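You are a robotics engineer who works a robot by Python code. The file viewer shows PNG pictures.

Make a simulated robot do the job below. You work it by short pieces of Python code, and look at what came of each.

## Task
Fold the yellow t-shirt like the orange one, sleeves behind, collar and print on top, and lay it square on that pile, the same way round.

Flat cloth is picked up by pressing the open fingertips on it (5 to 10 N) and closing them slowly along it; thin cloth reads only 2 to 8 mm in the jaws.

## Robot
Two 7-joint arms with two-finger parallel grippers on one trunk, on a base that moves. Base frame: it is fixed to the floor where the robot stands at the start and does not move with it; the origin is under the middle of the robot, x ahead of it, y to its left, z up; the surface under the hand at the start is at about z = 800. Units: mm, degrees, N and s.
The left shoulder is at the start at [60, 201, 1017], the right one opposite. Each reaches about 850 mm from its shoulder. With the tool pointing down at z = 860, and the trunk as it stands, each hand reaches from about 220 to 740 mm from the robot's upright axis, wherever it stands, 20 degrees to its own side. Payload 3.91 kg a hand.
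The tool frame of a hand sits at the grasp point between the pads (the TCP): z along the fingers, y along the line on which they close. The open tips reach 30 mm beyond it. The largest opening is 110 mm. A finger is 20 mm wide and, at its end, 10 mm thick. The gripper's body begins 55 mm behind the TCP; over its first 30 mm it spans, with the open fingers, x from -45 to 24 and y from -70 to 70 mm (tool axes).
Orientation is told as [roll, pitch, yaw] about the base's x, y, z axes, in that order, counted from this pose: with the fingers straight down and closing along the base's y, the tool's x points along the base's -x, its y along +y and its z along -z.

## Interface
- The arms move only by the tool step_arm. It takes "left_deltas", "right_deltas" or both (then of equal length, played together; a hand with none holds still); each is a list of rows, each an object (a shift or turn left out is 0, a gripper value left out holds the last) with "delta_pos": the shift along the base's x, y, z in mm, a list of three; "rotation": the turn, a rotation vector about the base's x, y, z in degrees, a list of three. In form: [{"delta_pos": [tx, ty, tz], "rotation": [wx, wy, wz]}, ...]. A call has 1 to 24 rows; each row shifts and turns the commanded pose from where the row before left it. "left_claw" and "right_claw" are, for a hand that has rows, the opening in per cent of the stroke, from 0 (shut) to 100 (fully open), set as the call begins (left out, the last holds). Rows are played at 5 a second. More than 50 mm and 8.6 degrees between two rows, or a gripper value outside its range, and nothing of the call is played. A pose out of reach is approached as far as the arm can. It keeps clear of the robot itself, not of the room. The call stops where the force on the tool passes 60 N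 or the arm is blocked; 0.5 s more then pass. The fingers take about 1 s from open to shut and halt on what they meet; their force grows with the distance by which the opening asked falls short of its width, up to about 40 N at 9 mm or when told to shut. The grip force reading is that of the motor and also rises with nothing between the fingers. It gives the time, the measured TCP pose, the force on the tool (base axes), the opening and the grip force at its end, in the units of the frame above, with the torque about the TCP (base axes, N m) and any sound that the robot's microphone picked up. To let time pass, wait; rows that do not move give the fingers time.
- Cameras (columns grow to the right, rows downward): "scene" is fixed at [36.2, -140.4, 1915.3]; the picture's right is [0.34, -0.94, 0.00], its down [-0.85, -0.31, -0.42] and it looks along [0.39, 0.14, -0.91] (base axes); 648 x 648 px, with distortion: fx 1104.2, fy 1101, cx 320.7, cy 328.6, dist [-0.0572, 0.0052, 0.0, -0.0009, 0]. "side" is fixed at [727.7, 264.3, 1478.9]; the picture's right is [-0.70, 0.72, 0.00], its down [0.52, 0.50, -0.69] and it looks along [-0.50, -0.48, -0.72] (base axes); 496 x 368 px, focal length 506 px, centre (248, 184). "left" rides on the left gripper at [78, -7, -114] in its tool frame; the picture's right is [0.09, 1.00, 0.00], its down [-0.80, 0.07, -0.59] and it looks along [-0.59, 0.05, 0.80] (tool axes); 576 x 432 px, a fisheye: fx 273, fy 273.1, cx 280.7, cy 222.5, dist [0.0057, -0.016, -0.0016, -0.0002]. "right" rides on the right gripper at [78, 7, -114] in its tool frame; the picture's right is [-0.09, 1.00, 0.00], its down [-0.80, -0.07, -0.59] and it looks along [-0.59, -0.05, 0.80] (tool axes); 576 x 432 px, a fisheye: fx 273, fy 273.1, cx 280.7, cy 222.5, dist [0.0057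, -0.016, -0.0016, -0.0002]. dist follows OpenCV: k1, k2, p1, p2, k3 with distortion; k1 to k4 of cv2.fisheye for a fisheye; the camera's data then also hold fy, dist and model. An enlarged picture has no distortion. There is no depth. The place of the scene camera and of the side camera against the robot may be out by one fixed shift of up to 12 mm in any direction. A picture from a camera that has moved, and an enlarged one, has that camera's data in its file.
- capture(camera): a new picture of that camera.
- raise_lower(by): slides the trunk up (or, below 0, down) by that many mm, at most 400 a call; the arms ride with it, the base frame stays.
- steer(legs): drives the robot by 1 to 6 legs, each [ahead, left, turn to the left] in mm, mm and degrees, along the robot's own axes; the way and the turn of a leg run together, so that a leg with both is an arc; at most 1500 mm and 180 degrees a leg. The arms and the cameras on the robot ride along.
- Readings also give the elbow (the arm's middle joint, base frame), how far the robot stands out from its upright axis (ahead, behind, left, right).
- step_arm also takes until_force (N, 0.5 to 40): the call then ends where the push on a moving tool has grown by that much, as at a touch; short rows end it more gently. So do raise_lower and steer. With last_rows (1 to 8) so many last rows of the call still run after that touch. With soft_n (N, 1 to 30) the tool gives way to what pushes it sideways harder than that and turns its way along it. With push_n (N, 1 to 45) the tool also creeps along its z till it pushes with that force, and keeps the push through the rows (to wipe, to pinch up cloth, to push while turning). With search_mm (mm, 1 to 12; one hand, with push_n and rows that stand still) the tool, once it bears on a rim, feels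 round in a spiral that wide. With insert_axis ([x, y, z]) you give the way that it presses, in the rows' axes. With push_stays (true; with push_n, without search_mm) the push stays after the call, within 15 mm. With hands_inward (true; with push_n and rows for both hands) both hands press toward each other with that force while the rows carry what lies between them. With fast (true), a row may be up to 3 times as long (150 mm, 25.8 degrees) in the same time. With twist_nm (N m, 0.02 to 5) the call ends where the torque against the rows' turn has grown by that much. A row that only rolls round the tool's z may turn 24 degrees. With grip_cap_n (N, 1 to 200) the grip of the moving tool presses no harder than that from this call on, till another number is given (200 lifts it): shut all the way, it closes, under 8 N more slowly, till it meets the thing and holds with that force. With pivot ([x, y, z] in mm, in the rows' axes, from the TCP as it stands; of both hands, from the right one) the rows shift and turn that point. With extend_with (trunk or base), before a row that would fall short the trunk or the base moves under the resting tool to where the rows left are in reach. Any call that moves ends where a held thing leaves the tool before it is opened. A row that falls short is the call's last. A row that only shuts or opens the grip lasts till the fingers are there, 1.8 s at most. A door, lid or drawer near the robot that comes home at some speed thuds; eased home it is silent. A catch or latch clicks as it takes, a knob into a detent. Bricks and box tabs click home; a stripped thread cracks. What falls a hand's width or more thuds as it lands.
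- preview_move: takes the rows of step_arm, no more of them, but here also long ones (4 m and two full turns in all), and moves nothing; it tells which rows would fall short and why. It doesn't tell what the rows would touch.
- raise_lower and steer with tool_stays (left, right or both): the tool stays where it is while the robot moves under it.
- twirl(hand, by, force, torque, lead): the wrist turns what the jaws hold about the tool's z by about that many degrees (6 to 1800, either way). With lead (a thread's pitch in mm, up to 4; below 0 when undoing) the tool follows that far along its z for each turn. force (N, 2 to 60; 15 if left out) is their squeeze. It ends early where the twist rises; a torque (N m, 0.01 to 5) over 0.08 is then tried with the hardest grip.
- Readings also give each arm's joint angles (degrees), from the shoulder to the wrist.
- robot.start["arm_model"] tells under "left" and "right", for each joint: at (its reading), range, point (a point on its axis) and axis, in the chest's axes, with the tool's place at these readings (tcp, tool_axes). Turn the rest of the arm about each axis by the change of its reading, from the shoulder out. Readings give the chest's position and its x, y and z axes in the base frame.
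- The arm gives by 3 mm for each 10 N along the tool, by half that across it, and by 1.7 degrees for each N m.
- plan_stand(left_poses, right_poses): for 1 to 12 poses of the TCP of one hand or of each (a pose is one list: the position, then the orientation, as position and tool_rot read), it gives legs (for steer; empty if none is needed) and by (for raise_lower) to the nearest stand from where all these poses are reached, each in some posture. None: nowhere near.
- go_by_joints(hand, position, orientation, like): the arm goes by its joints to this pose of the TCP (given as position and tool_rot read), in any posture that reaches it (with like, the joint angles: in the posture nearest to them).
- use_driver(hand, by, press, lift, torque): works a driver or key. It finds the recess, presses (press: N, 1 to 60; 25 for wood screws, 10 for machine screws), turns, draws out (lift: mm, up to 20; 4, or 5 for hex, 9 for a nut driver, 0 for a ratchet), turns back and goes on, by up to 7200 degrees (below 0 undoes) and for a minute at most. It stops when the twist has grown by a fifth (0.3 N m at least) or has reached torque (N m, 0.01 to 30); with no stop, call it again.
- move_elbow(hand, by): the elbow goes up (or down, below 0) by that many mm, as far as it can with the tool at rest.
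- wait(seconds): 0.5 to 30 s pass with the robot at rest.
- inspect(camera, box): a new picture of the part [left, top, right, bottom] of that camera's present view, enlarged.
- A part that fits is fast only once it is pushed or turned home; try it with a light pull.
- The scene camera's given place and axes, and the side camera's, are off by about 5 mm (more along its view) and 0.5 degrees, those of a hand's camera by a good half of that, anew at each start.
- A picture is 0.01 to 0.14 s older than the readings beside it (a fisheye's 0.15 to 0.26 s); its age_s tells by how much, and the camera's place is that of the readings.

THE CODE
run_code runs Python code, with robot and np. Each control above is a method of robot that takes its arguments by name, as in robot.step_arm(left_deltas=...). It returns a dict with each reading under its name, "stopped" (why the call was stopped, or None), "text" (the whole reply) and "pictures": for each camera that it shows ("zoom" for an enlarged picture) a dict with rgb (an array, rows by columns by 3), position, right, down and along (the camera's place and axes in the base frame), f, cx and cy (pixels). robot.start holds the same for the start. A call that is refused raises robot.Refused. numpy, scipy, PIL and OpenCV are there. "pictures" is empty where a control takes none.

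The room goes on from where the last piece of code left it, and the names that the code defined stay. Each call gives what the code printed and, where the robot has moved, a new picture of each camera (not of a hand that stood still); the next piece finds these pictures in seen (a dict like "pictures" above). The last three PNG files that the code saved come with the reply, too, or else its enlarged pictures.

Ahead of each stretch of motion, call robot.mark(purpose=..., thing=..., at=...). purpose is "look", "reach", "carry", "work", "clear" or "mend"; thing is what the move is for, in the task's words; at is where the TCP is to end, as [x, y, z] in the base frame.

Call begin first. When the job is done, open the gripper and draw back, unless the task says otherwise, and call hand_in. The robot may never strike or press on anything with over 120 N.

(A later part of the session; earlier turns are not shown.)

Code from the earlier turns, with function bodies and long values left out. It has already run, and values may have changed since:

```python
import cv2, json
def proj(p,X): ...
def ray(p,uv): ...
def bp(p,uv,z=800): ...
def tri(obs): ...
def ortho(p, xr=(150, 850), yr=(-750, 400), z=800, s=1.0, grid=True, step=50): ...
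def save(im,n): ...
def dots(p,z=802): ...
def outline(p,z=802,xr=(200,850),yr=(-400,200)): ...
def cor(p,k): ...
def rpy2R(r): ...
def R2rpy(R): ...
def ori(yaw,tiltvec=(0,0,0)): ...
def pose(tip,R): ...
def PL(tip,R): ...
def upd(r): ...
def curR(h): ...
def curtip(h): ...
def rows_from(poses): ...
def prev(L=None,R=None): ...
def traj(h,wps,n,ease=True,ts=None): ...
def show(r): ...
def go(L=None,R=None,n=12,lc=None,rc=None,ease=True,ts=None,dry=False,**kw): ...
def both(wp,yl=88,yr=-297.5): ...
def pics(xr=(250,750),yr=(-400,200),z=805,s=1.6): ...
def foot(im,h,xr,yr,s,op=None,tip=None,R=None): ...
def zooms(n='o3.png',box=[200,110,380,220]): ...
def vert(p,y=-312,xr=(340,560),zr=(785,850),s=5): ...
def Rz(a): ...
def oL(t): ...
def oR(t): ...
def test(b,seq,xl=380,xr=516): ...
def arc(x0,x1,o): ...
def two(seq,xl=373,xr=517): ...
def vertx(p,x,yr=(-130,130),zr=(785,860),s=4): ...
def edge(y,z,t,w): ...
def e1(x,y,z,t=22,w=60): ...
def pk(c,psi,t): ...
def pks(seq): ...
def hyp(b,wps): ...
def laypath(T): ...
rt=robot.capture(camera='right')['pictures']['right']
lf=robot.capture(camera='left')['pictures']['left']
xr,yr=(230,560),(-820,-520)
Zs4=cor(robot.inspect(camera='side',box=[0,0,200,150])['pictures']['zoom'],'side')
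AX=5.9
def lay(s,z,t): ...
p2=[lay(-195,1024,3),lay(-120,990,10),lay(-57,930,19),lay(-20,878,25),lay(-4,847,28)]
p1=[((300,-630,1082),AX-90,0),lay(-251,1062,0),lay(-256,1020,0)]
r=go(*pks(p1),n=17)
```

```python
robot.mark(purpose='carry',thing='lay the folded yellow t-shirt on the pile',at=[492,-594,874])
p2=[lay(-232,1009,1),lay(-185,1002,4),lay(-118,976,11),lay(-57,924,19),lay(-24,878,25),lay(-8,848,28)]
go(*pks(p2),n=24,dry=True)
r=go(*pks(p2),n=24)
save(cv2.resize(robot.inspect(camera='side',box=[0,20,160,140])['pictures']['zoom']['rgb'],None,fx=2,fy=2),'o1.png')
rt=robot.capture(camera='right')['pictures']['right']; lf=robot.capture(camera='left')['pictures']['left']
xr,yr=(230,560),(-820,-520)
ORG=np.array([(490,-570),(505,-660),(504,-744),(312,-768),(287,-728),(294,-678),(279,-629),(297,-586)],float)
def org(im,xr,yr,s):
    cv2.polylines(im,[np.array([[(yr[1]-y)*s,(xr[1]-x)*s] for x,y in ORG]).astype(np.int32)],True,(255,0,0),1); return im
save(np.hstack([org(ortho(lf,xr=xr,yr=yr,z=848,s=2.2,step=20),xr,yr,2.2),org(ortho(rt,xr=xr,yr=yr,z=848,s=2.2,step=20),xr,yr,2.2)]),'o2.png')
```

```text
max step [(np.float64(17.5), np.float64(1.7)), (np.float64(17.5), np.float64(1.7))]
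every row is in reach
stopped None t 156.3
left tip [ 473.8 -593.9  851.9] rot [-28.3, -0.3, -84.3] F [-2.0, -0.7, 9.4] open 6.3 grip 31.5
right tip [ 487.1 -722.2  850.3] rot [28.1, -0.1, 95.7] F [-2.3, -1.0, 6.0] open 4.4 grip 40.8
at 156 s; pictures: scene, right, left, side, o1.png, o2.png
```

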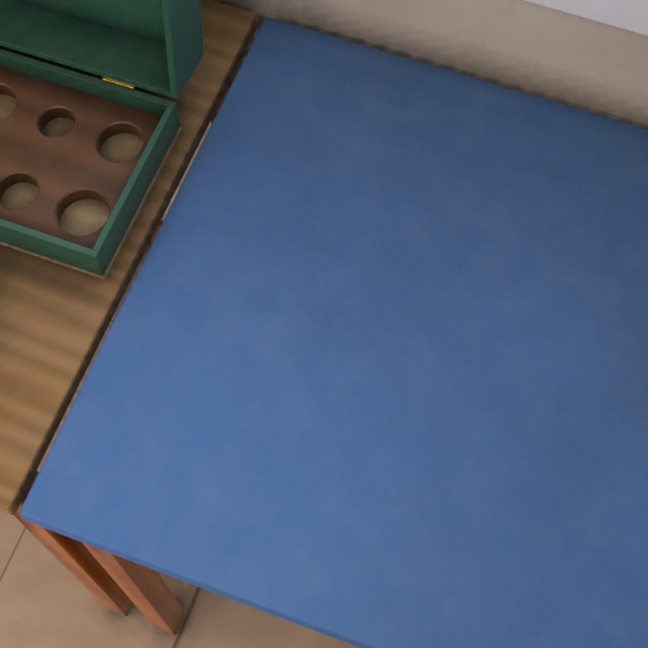

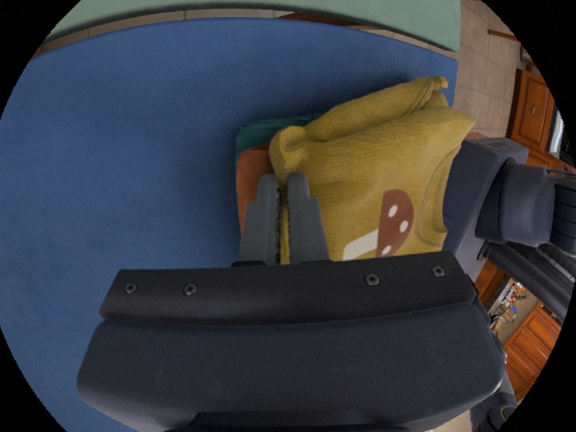

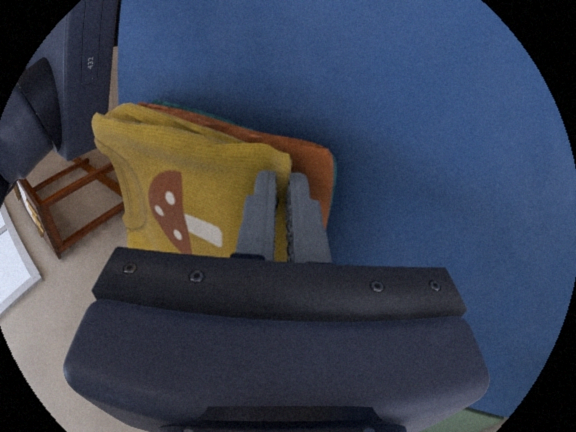

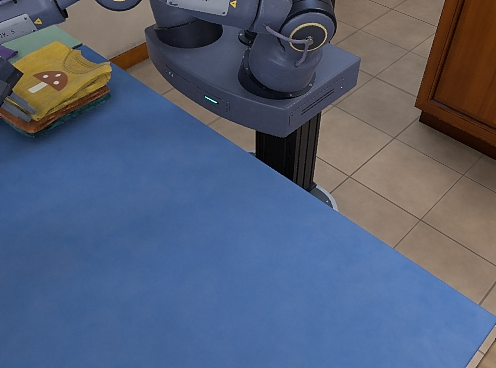

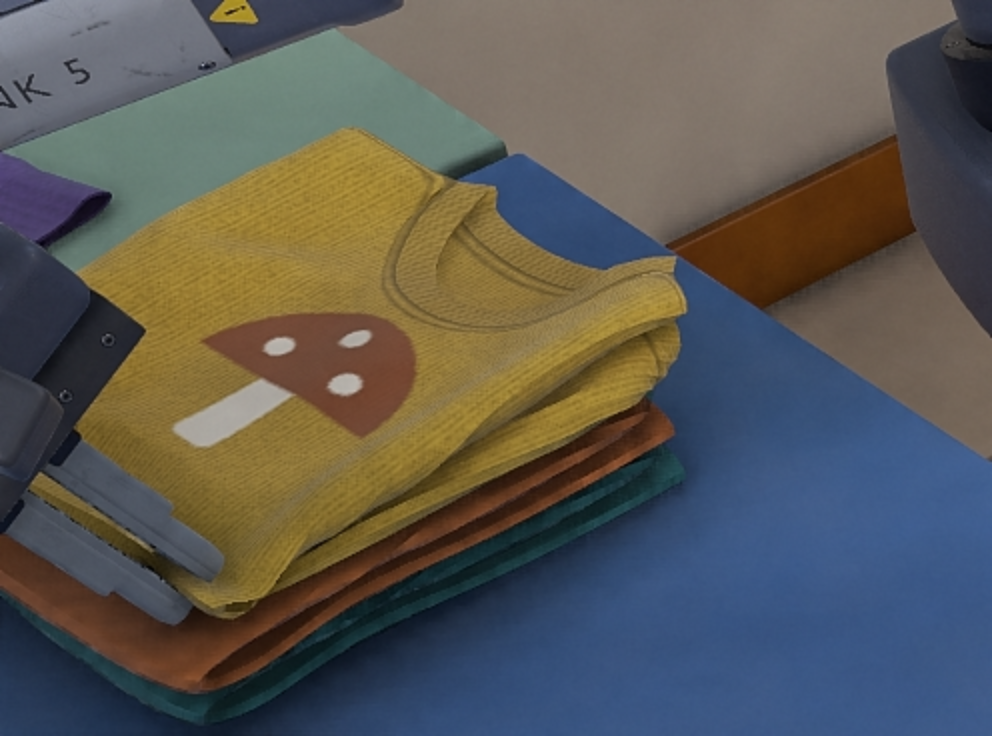

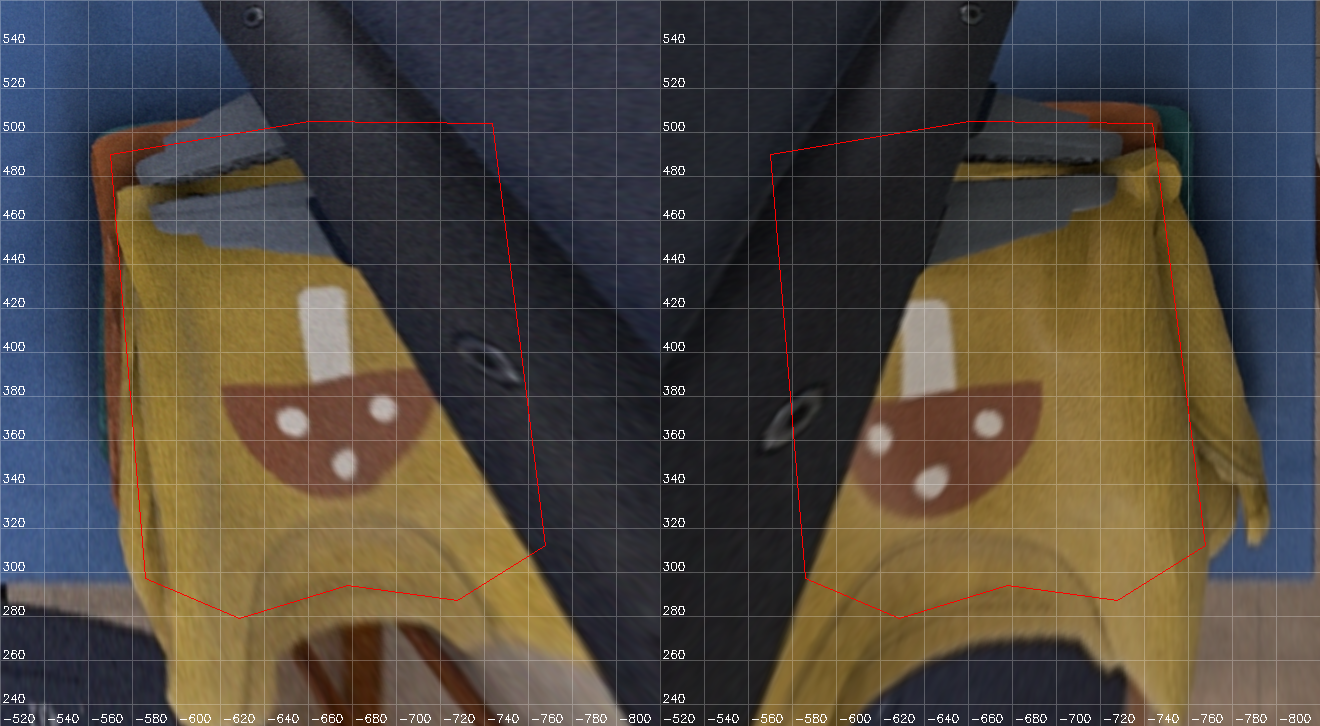

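```python
Za=cor(robot.inspect(camera='side',box=[0,20,160,140])['pictures']['zoom'],'side')
Zq=robot.inspect(camera='right',box=[260,40,500,280])['pictures']['zoom']; Zl=robot.inspect(camera='left',box=[70,50,310,290])['pictures']['zoom']
save(cv2.resize(Zl['rgb'],None,fx=1.6,fy=1.6,interpolation=cv2.INTER_CUBIC),'o1.png'); save(cv2.resize(Zq['rgb'],None,fx=1.6,fy=1.6,interpolation=cv2.INTER_CUBIC),'o2.png')
for n,a,l,q in [('dotL',(345,384),(160,210),(388,250)),('dotM',(355,339),(159,211),(404,227)),('dotR',(278,346),(178,235),(393,211))]:
    pass
for n,o in [('dot near collar',[(Za,np.array((355,339))/2),(lf,(159,211)),(rt,(404,227))]),('dotL',[(Za,np.array((345,384))/2),(lf,(169,197)),(rt,(387,250))]),('dotR',[(Za,np.array((278,346))/2),(lf,(178,235)),(rt,(393,211))]),('shR',[(Za,np.array((350,128))/2),(rt,(474,120))]),('shL',[(Za,np.array((686,312))/2),(lf,(95,116))]),('tipR',[(Za,np.array((495,187))/2),(rt,(447,232))])]:
    X,e=tri(o); print(n,X.round(1),np.round(e,1))
```

```text
dot near collar [ 367.2 -660.   862.8] [0.7 1.4 2.1]
dotL [ 383.2 -638.5  862.2] [0.9 1.2 1.8]
dotR [ 386.1 -680.3  859.2] [0.6 1.5 2.1]
shR [ 302.7 -763.8  876. ] [1.2 1.2]
shL [ 279.  -587.8  865.6] [0.9 0.9]
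tipR [ 308.8 -651.2  891.9] [7.1 7.1]
at 156 s; pictures: o1.png, o2.png
```

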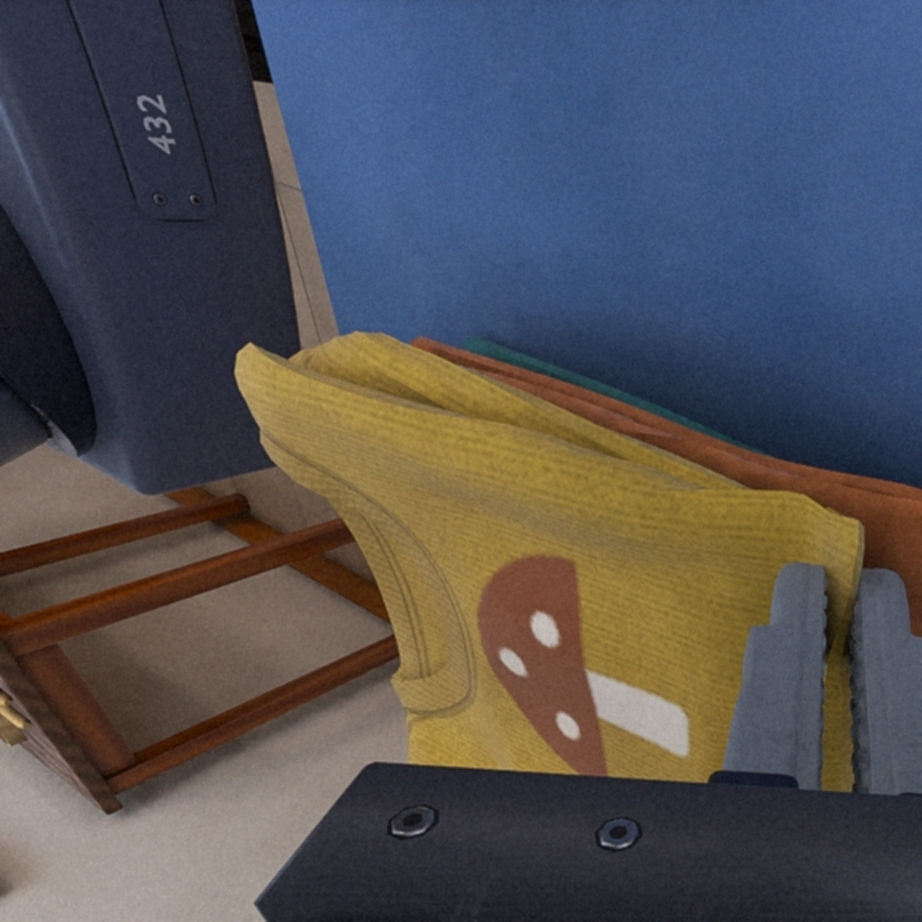

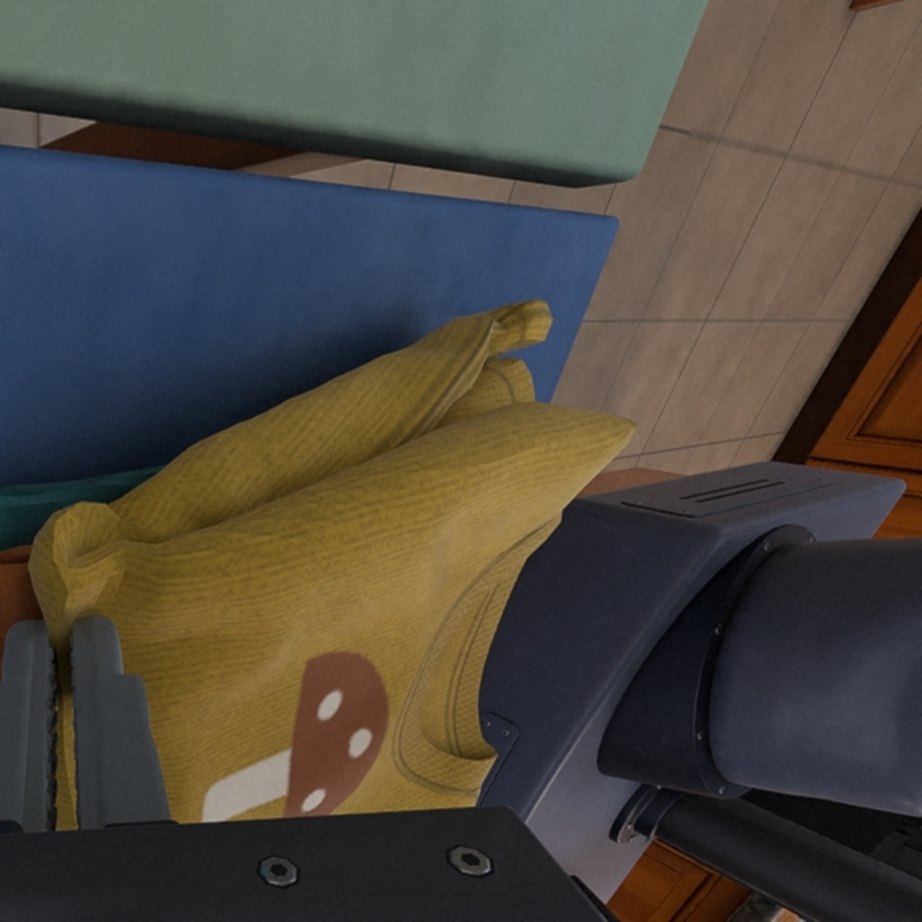

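```python
robot.mark(purpose='carry',thing='square the yellow t-shirt on the pile',at=[501,-593,882])
r=go(*pks([lay(-7,856,28),lay(5,856,28)]),n=5)
robot.mark(purpose='clear',thing='yellow t-shirt',at=[520,-590,960])
r=go(*pks([lay(7,860,28)]),n=3,lc=21,rc=21,ease=False)
r=go(*pks([lay(22,882,26),lay(22,930,12)]),n=7)
def look(z=858,n='o2.png'):
    global rt,lf
    rt=robot.capture(camera='right')['pictures']['right']; lf=robot.capture(camera='left')['pictures']['left']
    xr,yr=(230,560),(-820,-520)
    save(np.hstack([org(ortho(lf,xr=xr,yr=yr,z=z,s=2.2,step=20),xr,yr,2.2),org(ortho(rt,xr=xr,yr=yr,z=z,s=2.2,step=20),xr,yr,2.2)]),n)
Za=cor(robot.inspect(camera='side',box=[0,20,160,140])['pictures']['zoom'],'side'); save(cv2.resize(Za['rgb'],None,fx=2,fy=2),'o1.png')
look(850)
Zq=robot.inspect(camera='right',box=[250,50,470,270])['pictures']['zoom']; save(cv2.resize(Zq['rgb'],None,fx=1.6,fy=1.6,interpolation=cv2.INTER_CUBIC),'o3.png')
```

```text
stopped None t 157.7
left tip [ 487.4 -593.   854.1] rot [-27.9, 0.0, -83.9] F [-2.2, -0.2, 4.8] open 5.9 grip 30.9
right tip [ 500.6 -721.1  854. ] rot [27.9, -0.1, 95.7] F [-1.6, -0.8, 1.9] open 4.1 grip 40.4
stopped None t 159.3
left tip [ 489.2 -592.8  858.8] rot [-27.7, 0.2, -84.4] F [0.4, 0.2, 0.3] open 22.9 grip 0.0
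right tip [ 503.5 -721.6  858.9] rot [27.5, 0.2, 96.2] F [-0.1, -0.3, -0.6] open 22.9 grip 0.0
stopped None t 161.3
left tip [ 504.  -590.3  929. ] rot [-12.2, 0.2, -83.9] F [0.7, 0.4, 0.2] open 22.9 grip 0.0
right tip [ 517.4 -719.8  930.2] rot [12.4, -0.1, 95.8] F [-0.2, -0.1, -0.2] open 22.9 grip 0.1
at 161 s; pictures: scene, right, left, side, o1.png, o2.png, o3.png
```

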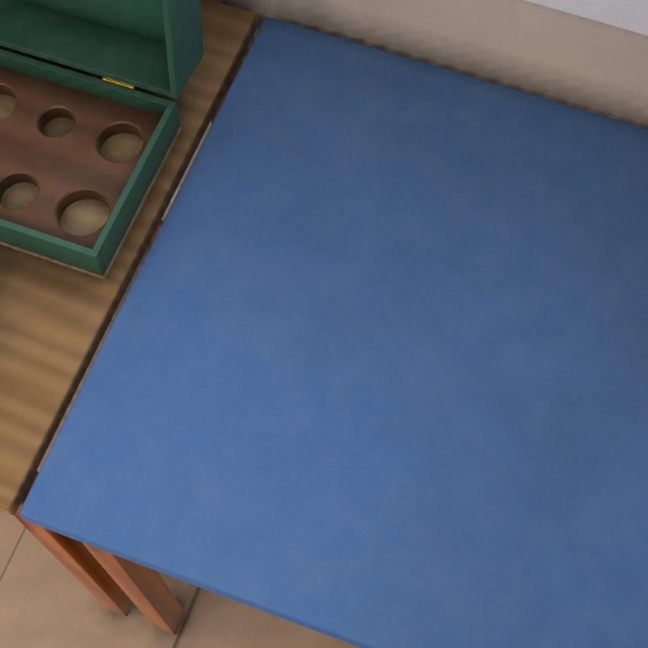

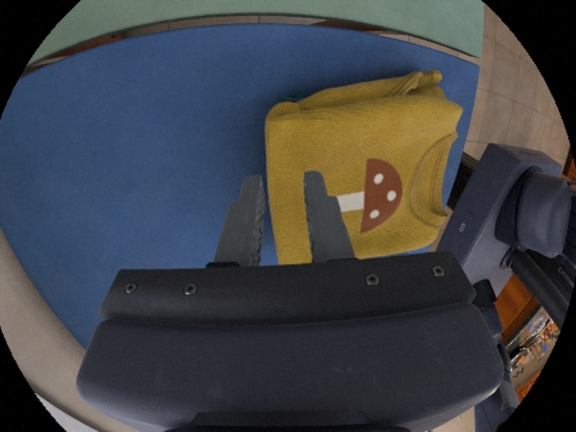

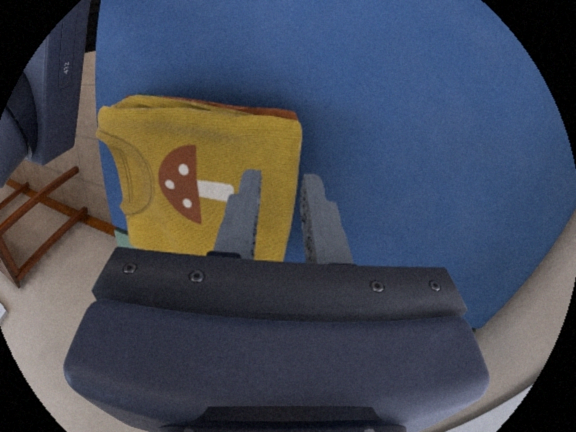

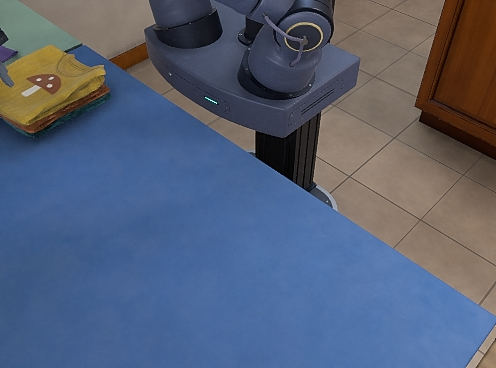

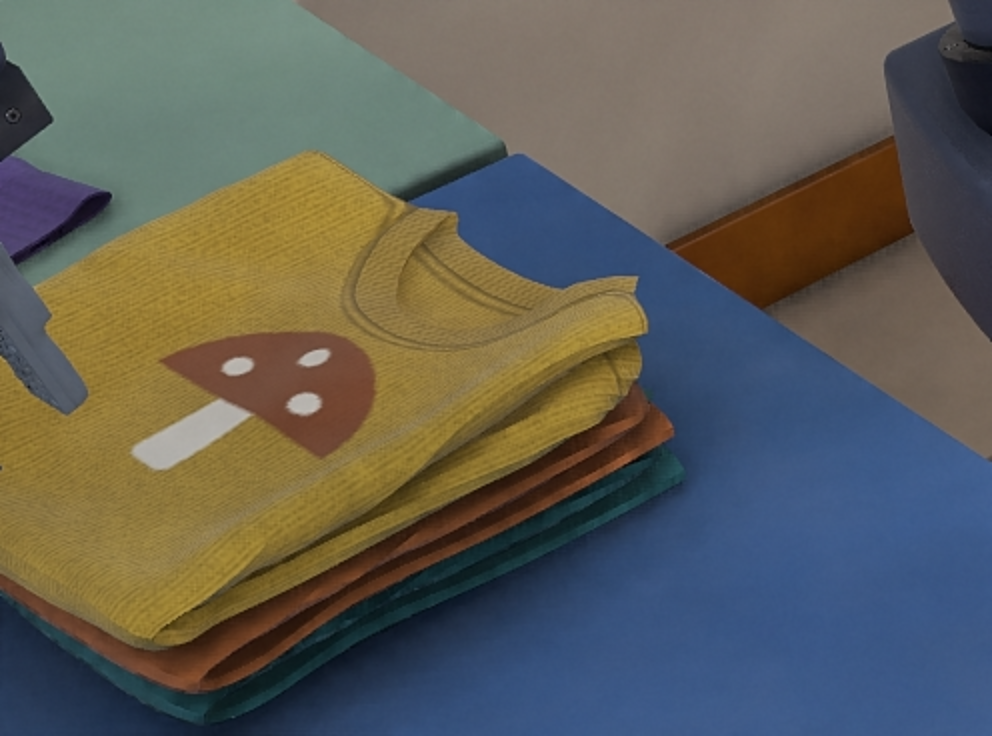

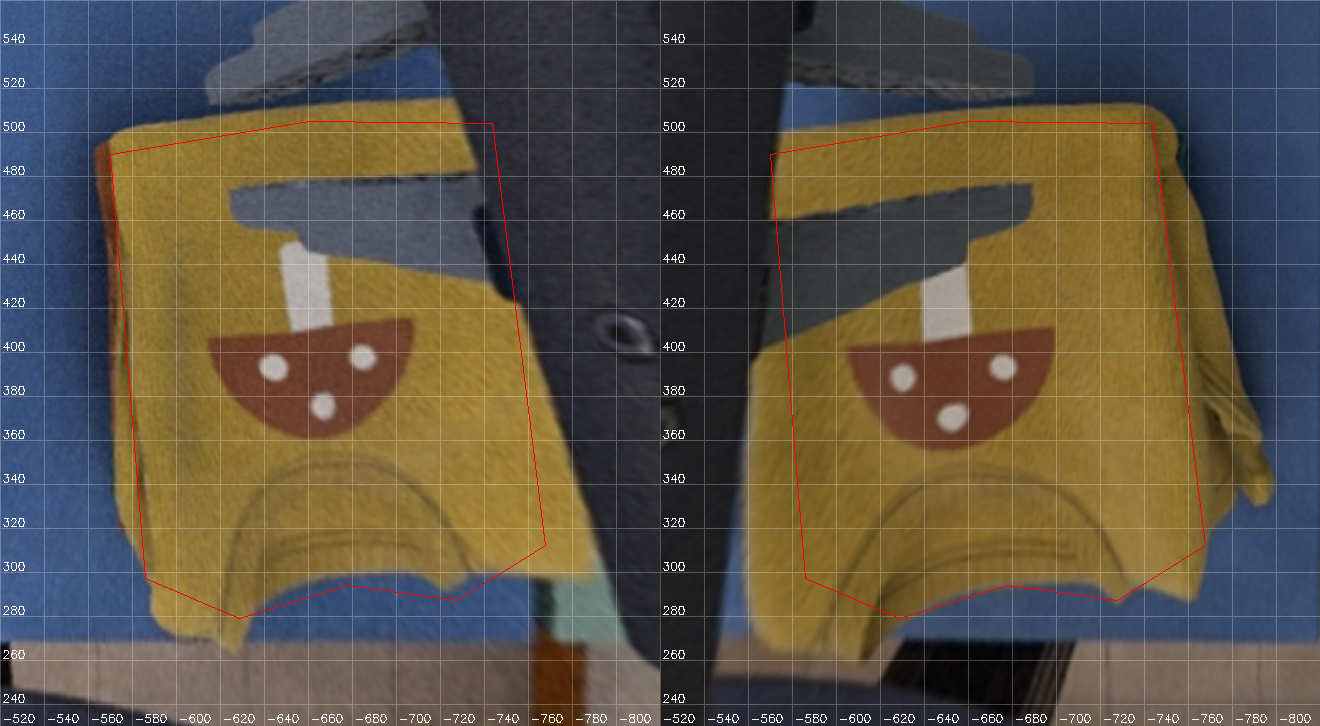

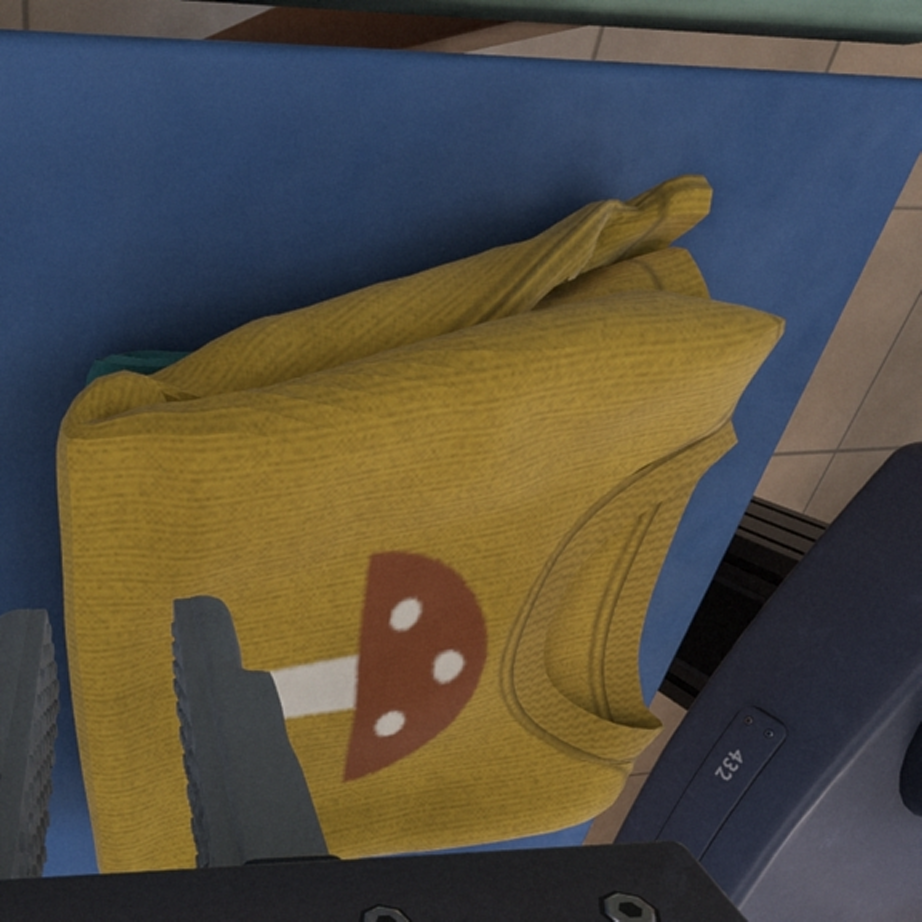

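```python
Zq0=Zq; rt0=rt; lf0=lf
def oS(t,yaw=96): return ori(yaw,tuple(t*np.array([np.cos(np.radians(6)),np.sin(np.radians(6)),0])))
print(oS(45)[:,2],oS(45)[:,0])
Rw=[((450,-790,925),oS(15)),((365,-835,875),oS(42))]
go(R=Rw,n=12,dry=True)
robot.mark(purpose='mend',thing='bulging flap of the yellow t-shirt',at=[367,-855,897])
r=go(R=Rw,n=12,rc=60)
Zq=robot.inspect(camera='right',box=[140,70,440,270])['pictures']['zoom']; save(cv2.resize(Zq['rgb'][::-1,::-1].copy(),None,fx=2,fy=2,interpolation=cv2.INTER_CUBIC),'o3.png')
```

```text
[-0.07391279  0.70323318 -0.70710678] [ 0.07391279 -0.70323318 -0.70710678]
max step [(np.float64(22.0), np.float64(5.3))]
every row is in reach
stopped None t 164.1
left tip [ 504.  -590.8  929.5] rot [-12.1, -0.2, -83.9] F [0.2, 0.0, 0.1] open 22.9 grip 0.1
right tip [ 365.1 -834.9  875.8] rot [0.1, -42.0, 95.7] F [-0.6, -0.2, -1.0] open 66.2 grip 0.1
at 164 s; pictures: scene, right, side, o3.png
```

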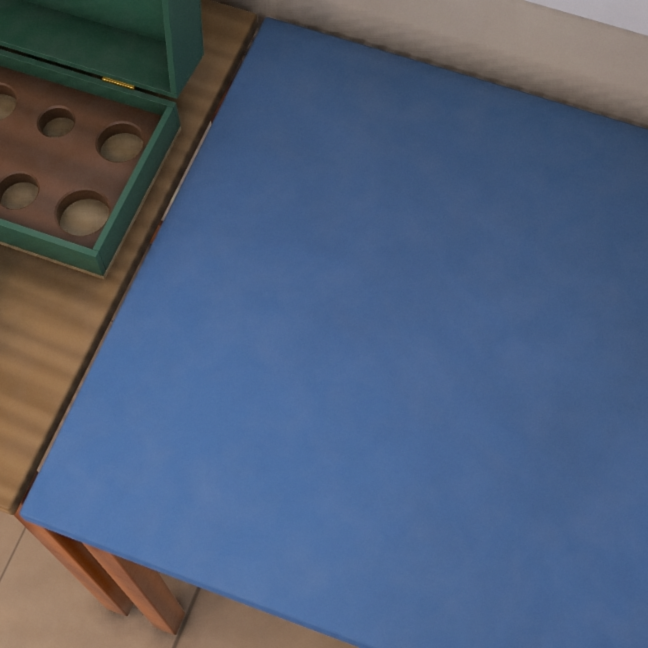

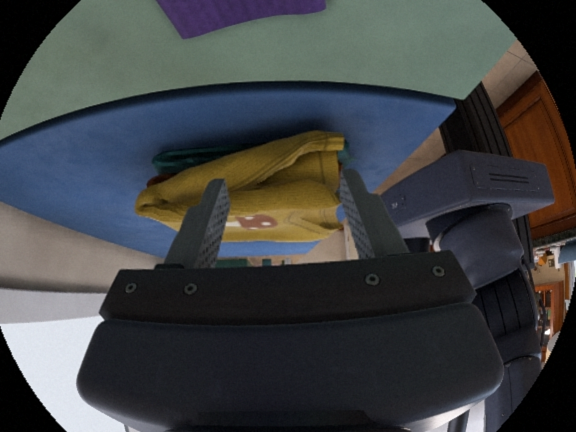

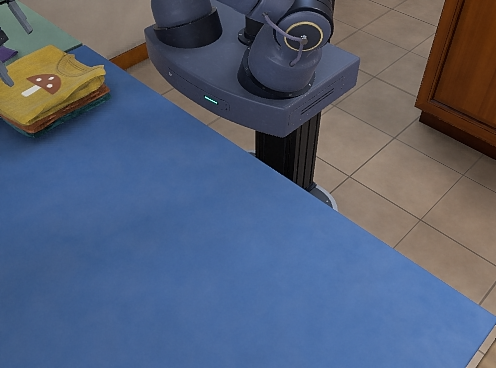

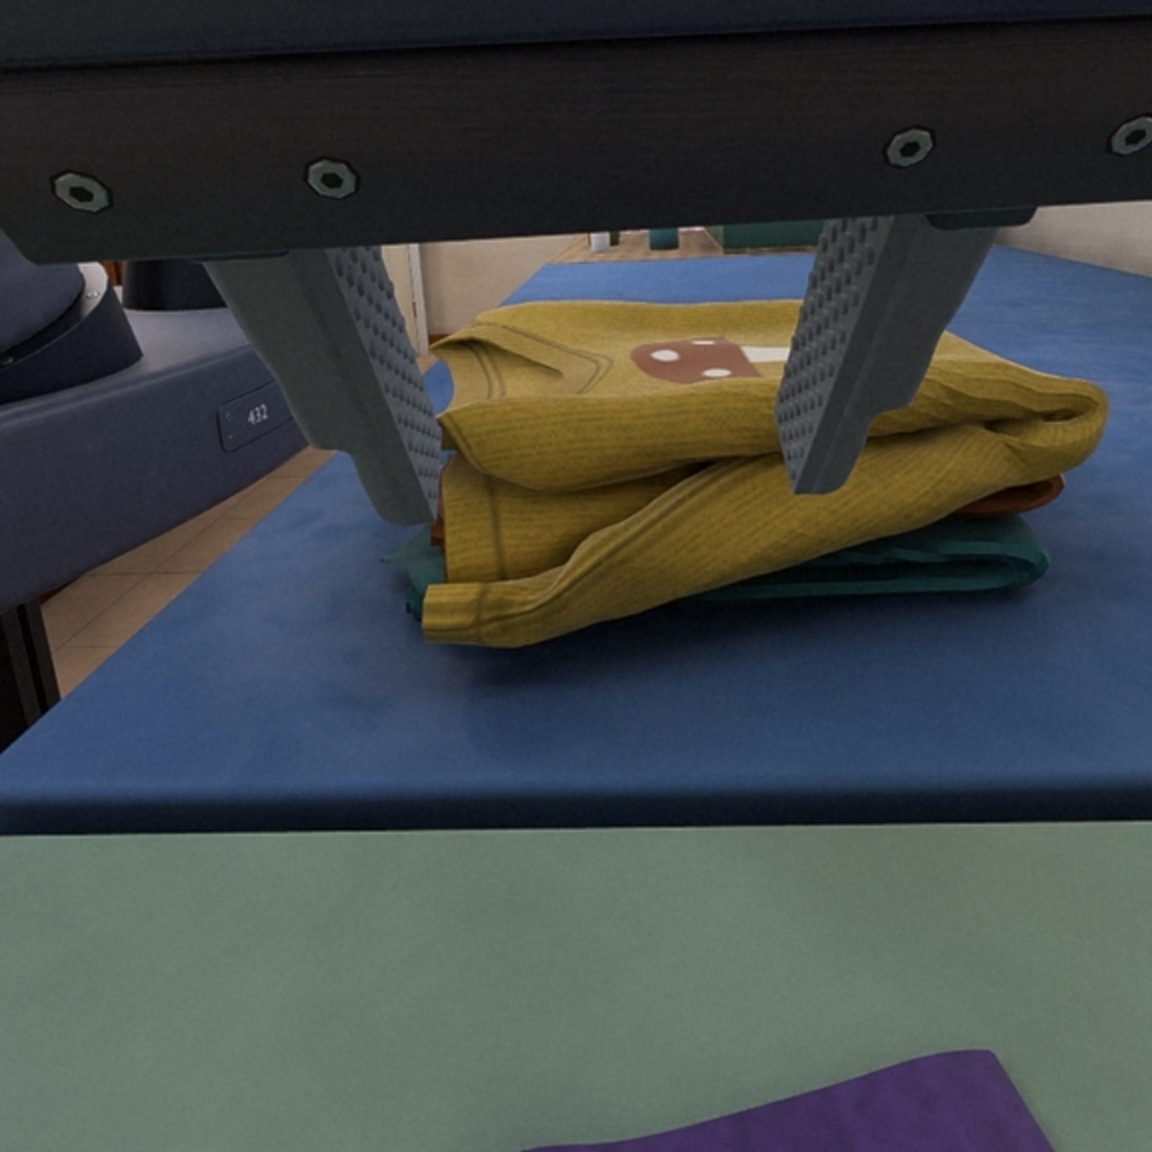

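```python
def uf(u,v): return (575-u/2,575-v/2)
for n,a,b in [('tip upper',uf(427,588),(712,213)),('tip lower',uf(424,640),(705,178)),('stitch',uf(482,590),(668,212)),('kink',uf(588,540),(603,207)),('entry',uf(715,463),(505,318)),('shoulder',uf(441,414),(783,323)),('base stitch',uf(497,540),(660,275)),('foldcorner',uf(1105,405),(62,425))]:
    X,e=tri([(Zq,a),(Zq0,np.array(b)/1.6)]); print(n,X.round(1),np.round(e,1))
def verty(p,y,xr=(280,530),zr=(795,905),s=4.5):
    xs=np.arange(xr[0],xr[1],1/s); zs=np.arange(zr[1],zr[0],-1/s); X,Zz=np.meshgrid(xs,zs)
    uv=proj(p,np.stack([X,y+(X-330)*0.103,Zz],-1)).astype(np.float32)
    im=cv2.remap(np.ascontiguousarray(p['rgb']),uv[...,0],uv[...,1],cv2.INTER_CUBIC); o=im.copy()
    for x in range(xr[0],xr[1],20): cv2.line(o,(int((x-xr[0])*s),0),(int((x-xr[0])*s),999),(255,255,255),1); cv2.putText(im,str(x),(int((x-xr[0])*s)+2,12),0,.4,(255,255,255),1)
    for z in range(800,zr[1],10): cv2.line(o,(0,int((zr[1]-z)*s)),(2000,int((zr[1]-z)*s)),(255,255,255),1); cv2.putText(im,str(z),(2,int((zr[1]-z)*s)),0,.4,(255,255,255),1)
    return cv2.addWeighted(o,.25,im,.75,0)
save(verty(Zq,-765),'o1.png')
xr,yr=(280,530),(-830,-680)
save(np.hstack([org(ortho(Zq0,xr=xr,yr=yr,z=z,s=3.5,step=20),xr,yr,3.5) for z in (825,868)]),'o2.png')
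```

```text
tip upper [ 308.6 -789.6  829.8] [0.2 0.2]
tip lower [ 308.3 -798.4  820.7] [1.3 1.3]
stitch [ 323.3 -789.8  828.7] [0.2 0.2]
kink [ 353.8 -790.7  840.7] [1.6 1.6]
entry [ 387.3 -766.   853. ] [0.6 0.6]
shoulder [ 311.  -765.3  870.5] [0.4 0.4]
base stitch [ 325.  -774.2  835.9] [0.3 0.3]
foldcorner [ 510.4 -742.4  856.3] [1.9 1.9]
at 164 s; pictures: o1.png, o2.png
```

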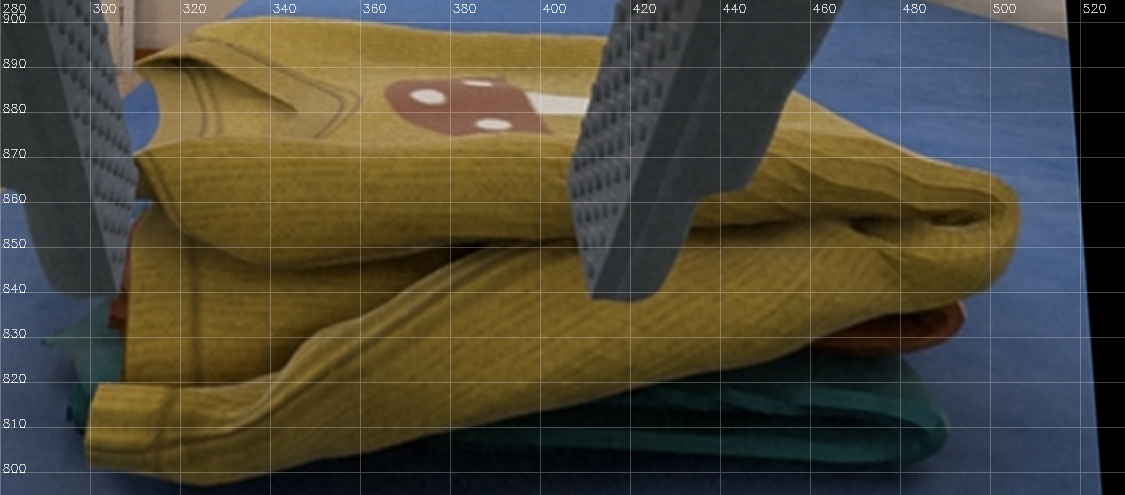

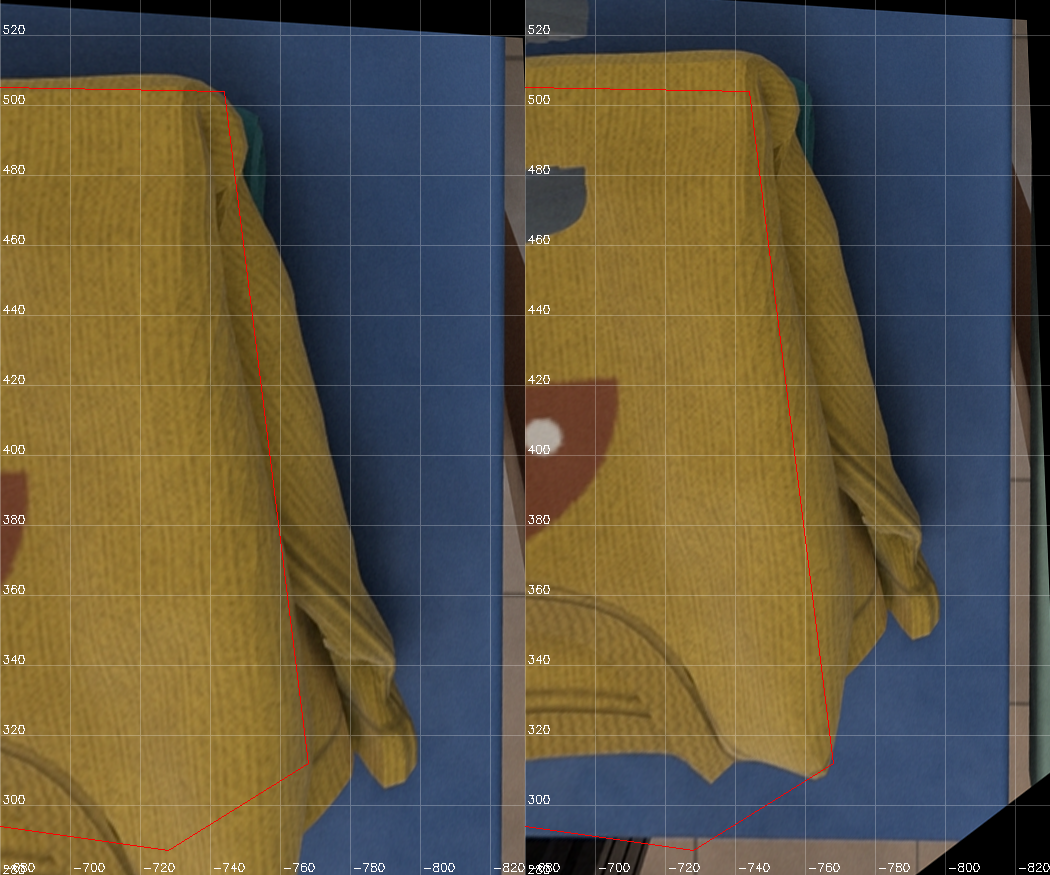

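```python
def oT(t): return Rz(6)@oL(t)     # closing across the pile; t>0: tips point to +y
print(oT(55)[:,2])
L1=[((430,-660,935),Rz(-40)@oL(-8)),((354,-752,900),oT(-8))]
R1=[((350,-880,890),Rz(50)@oL(20)),((338,-880,872),oT(35))]
L2=[((352,-754,857),oT(-6)),((352,-748,858),oT(-8)),((352,-742,905),oT(-32)),((352,-742,905),oT(-32)),((352,-742,905),oT(-32)),((352,-742,905),oT(-32)),((352,-748,890),oT(-32))]
R2=[R1[1],R1[1],R1[1],((333,-795,822),oT(22)),((333,-785,862),oT(42)),((329,-732,853),oT(55)),((329,-732,853),oT(55))]
prev(L1+L2,R1+R2)
prev(L1+L2+[((360,-700,960),oT(-30))]*2,R1+R2+[R2[-1],((275,-738,858),oT(55))])
go(L1,R1,n=16,ts=[.55,1],dry=True)
```

```text
[-0.0856247   0.81466464 -0.57357644]
every row is in reach
every row is in reach
max step [(np.float64(19.2), np.float64(7.8)), (np.float64(6.4), np.float64(8.4))]
every row is in reach
at 164 s; pictures: scene, side
```

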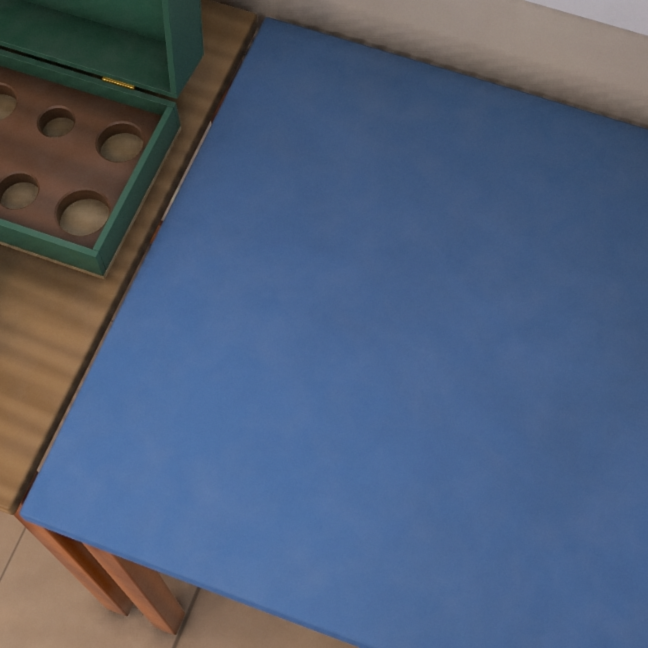

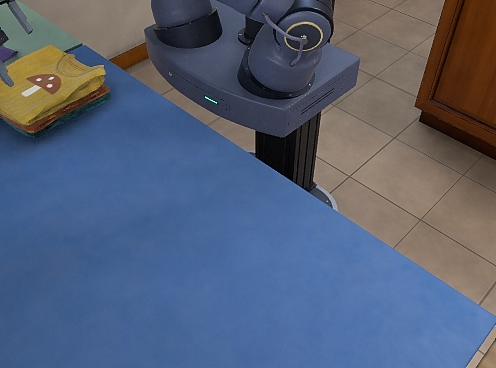

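```python
robot.mark(purpose='mend',thing='shoulder of the yellow t-shirt, to free the flap under it',at=[352,-750,920])
L1=[((430,-660,935),Rz(-40)@oL(-8)),((353,-753,890),oT(-7))]
R1=[((350,-865,885),Rz(50)@oL(24)),((340,-865,868),oT(35))]
go(L1,R1,n=17,ts=[.52,1],dry=True)
r=go(L1,R1,n=17,ts=[.52,1],lc=31,rc=25)
lf=robot.capture(camera='left')['pictures']['left']; xr,yr=(280,480),(-830,-660)
save(np.hstack([foot(ortho(lf,xr=xr,yr=yr,z=z,s=3.5,step=20),'left',xr,yr,3.5) for z in (868,830)]),'o1.png')
zooms(box=[170,60,410,260])
```

```text
max step [(np.float64(18.0), np.float64(7.0)), (np.float64(4.1), np.float64(8.3))]
every row is in reach
stopped None t 168.5
left tip [ 353.6 -753.   890.1] rot [-6.8, 0.1, 5.9] F [0.4, -0.1, 0.2] open 34.0 grip 0.0
right tip [ 339.9 -864.8  867.3] rot [35.0, 0.1, 6.1] F [-0.5, -0.1, -0.9] open 27.0 grip 0.1
at 169 s; pictures: scene, right, left, side, o1.png, o3.png
```

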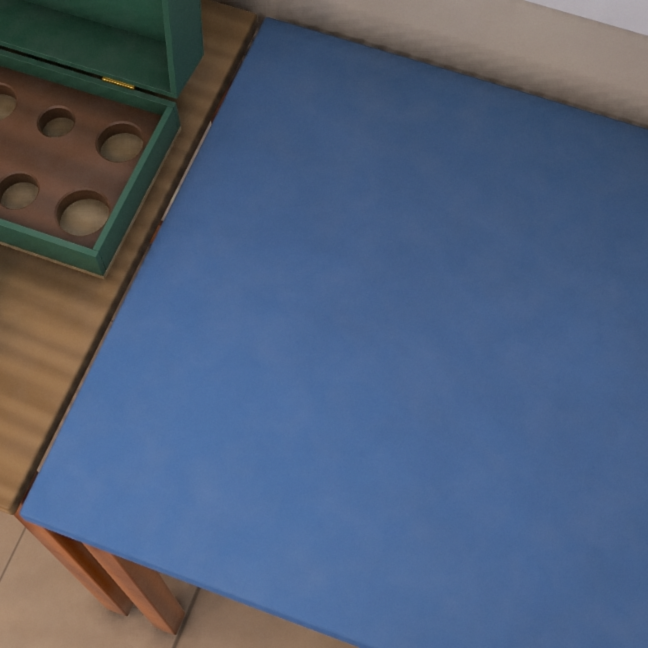

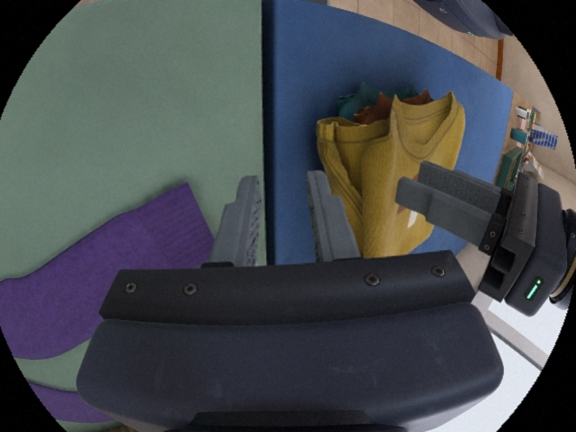

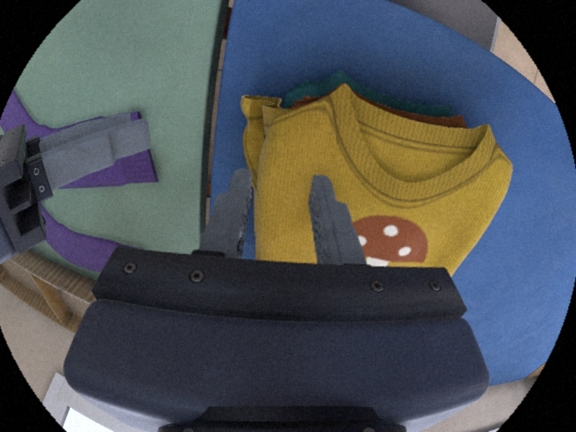

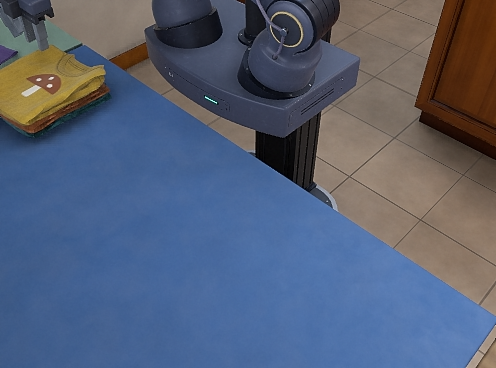

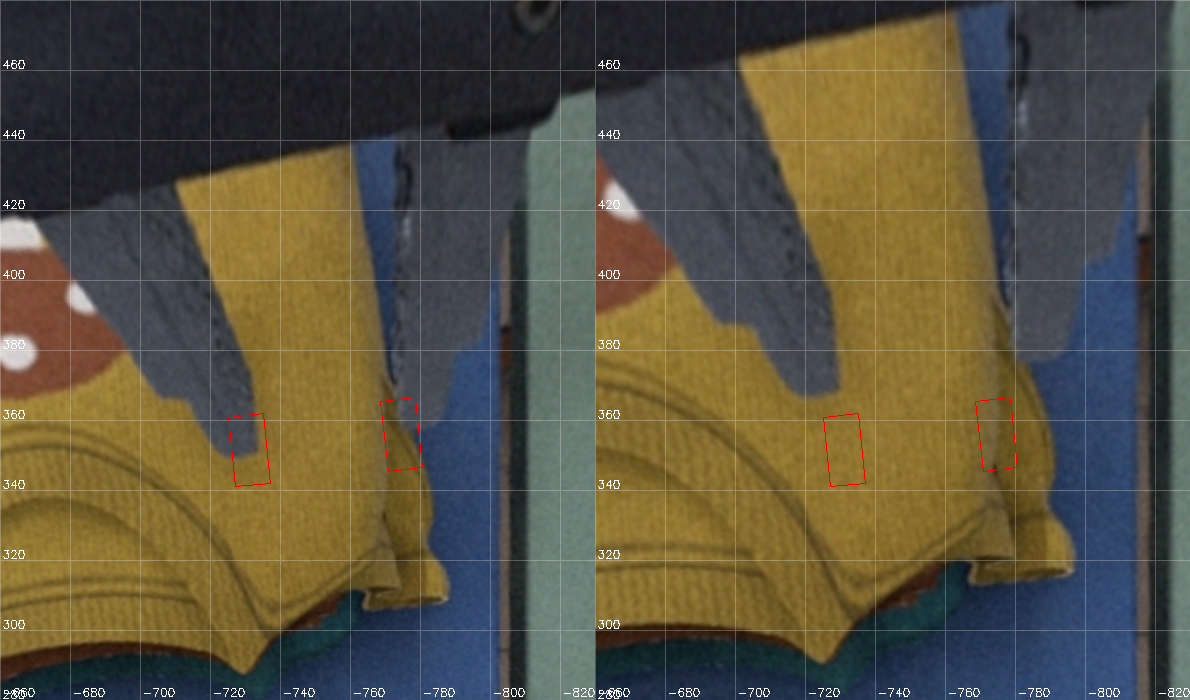

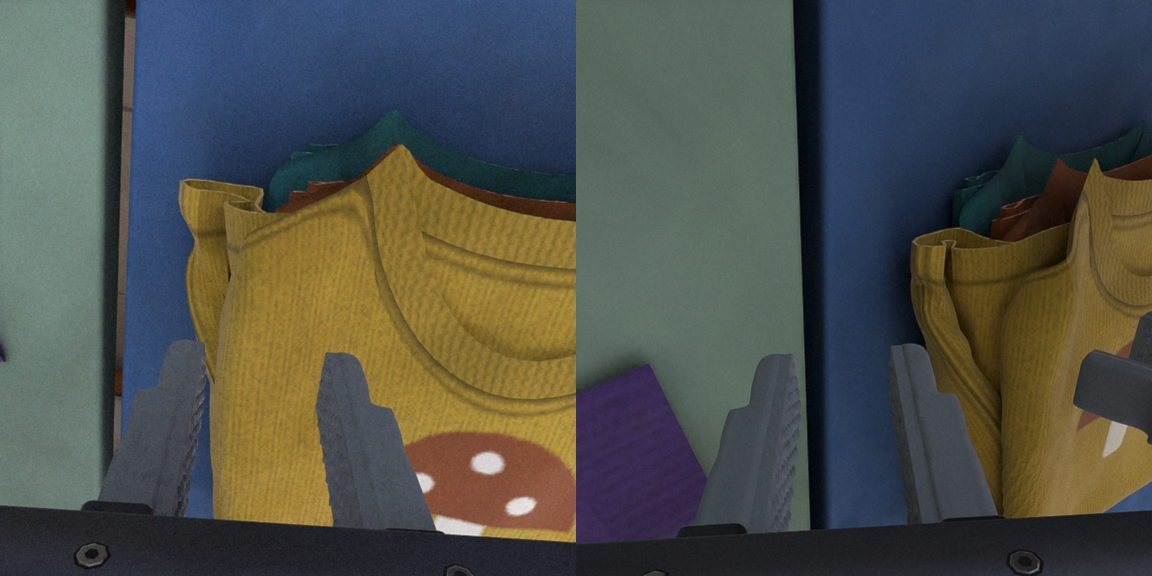

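```python
robot.mark(purpose='mend',thing='raise the shoulder of the yellow t-shirt',at=[352,-728,930])
r=go(L=[((352,-757,875),oT(-5)),((352,-757,857),oT(-3))],n=5)
r=go(L=[((352,-752,857),oT(-3))],n=5,lc=0,ease=False)
r=go(L=[((352,-749,880),oT(-14)),((352,-743,903),oT(-30))],n=8)
zooms(box=[200,70,440,270])
```

```text
stopped None t 169.9
left tip [ 351.7 -757.4  857.4] rot [-3.2, 0.1, 5.9] F [0.6, -0.1, 0.3] open 34.0 grip 0.1
right tip [ 339.5 -865.   867.4] rot [35.0, 0.1, 6.1] F [-0.6, -0.2, -0.9] open 27.0 grip 0.0
stopped None t 171.5
left tip [ 351.7 -751.3  857.1] rot [-3.0, -0.2, 6.3] F [0.6, -0.5, 0.2] open 4.4 grip 39.7
right tip [ 339.3 -865.   867.4] rot [35.0, 0.1, 6.1] F [-0.6, -0.3, -0.8] open 27.0 grip 0.1
stopped None t 173.5
left tip [ 351.9 -743.1  902.5] rot [-29.5, -0.2, 6.1] F [0.3, 0.2, 0.3] open 4.4 grip 39.8
right tip [ 339.4 -865.   867.4] rot [35.0, 0.1, 6.1] F [-0.5, -0.2, -0.9] open 27.0 grip 0.1
at 174 s; pictures: scene, left, side, o3.png
```

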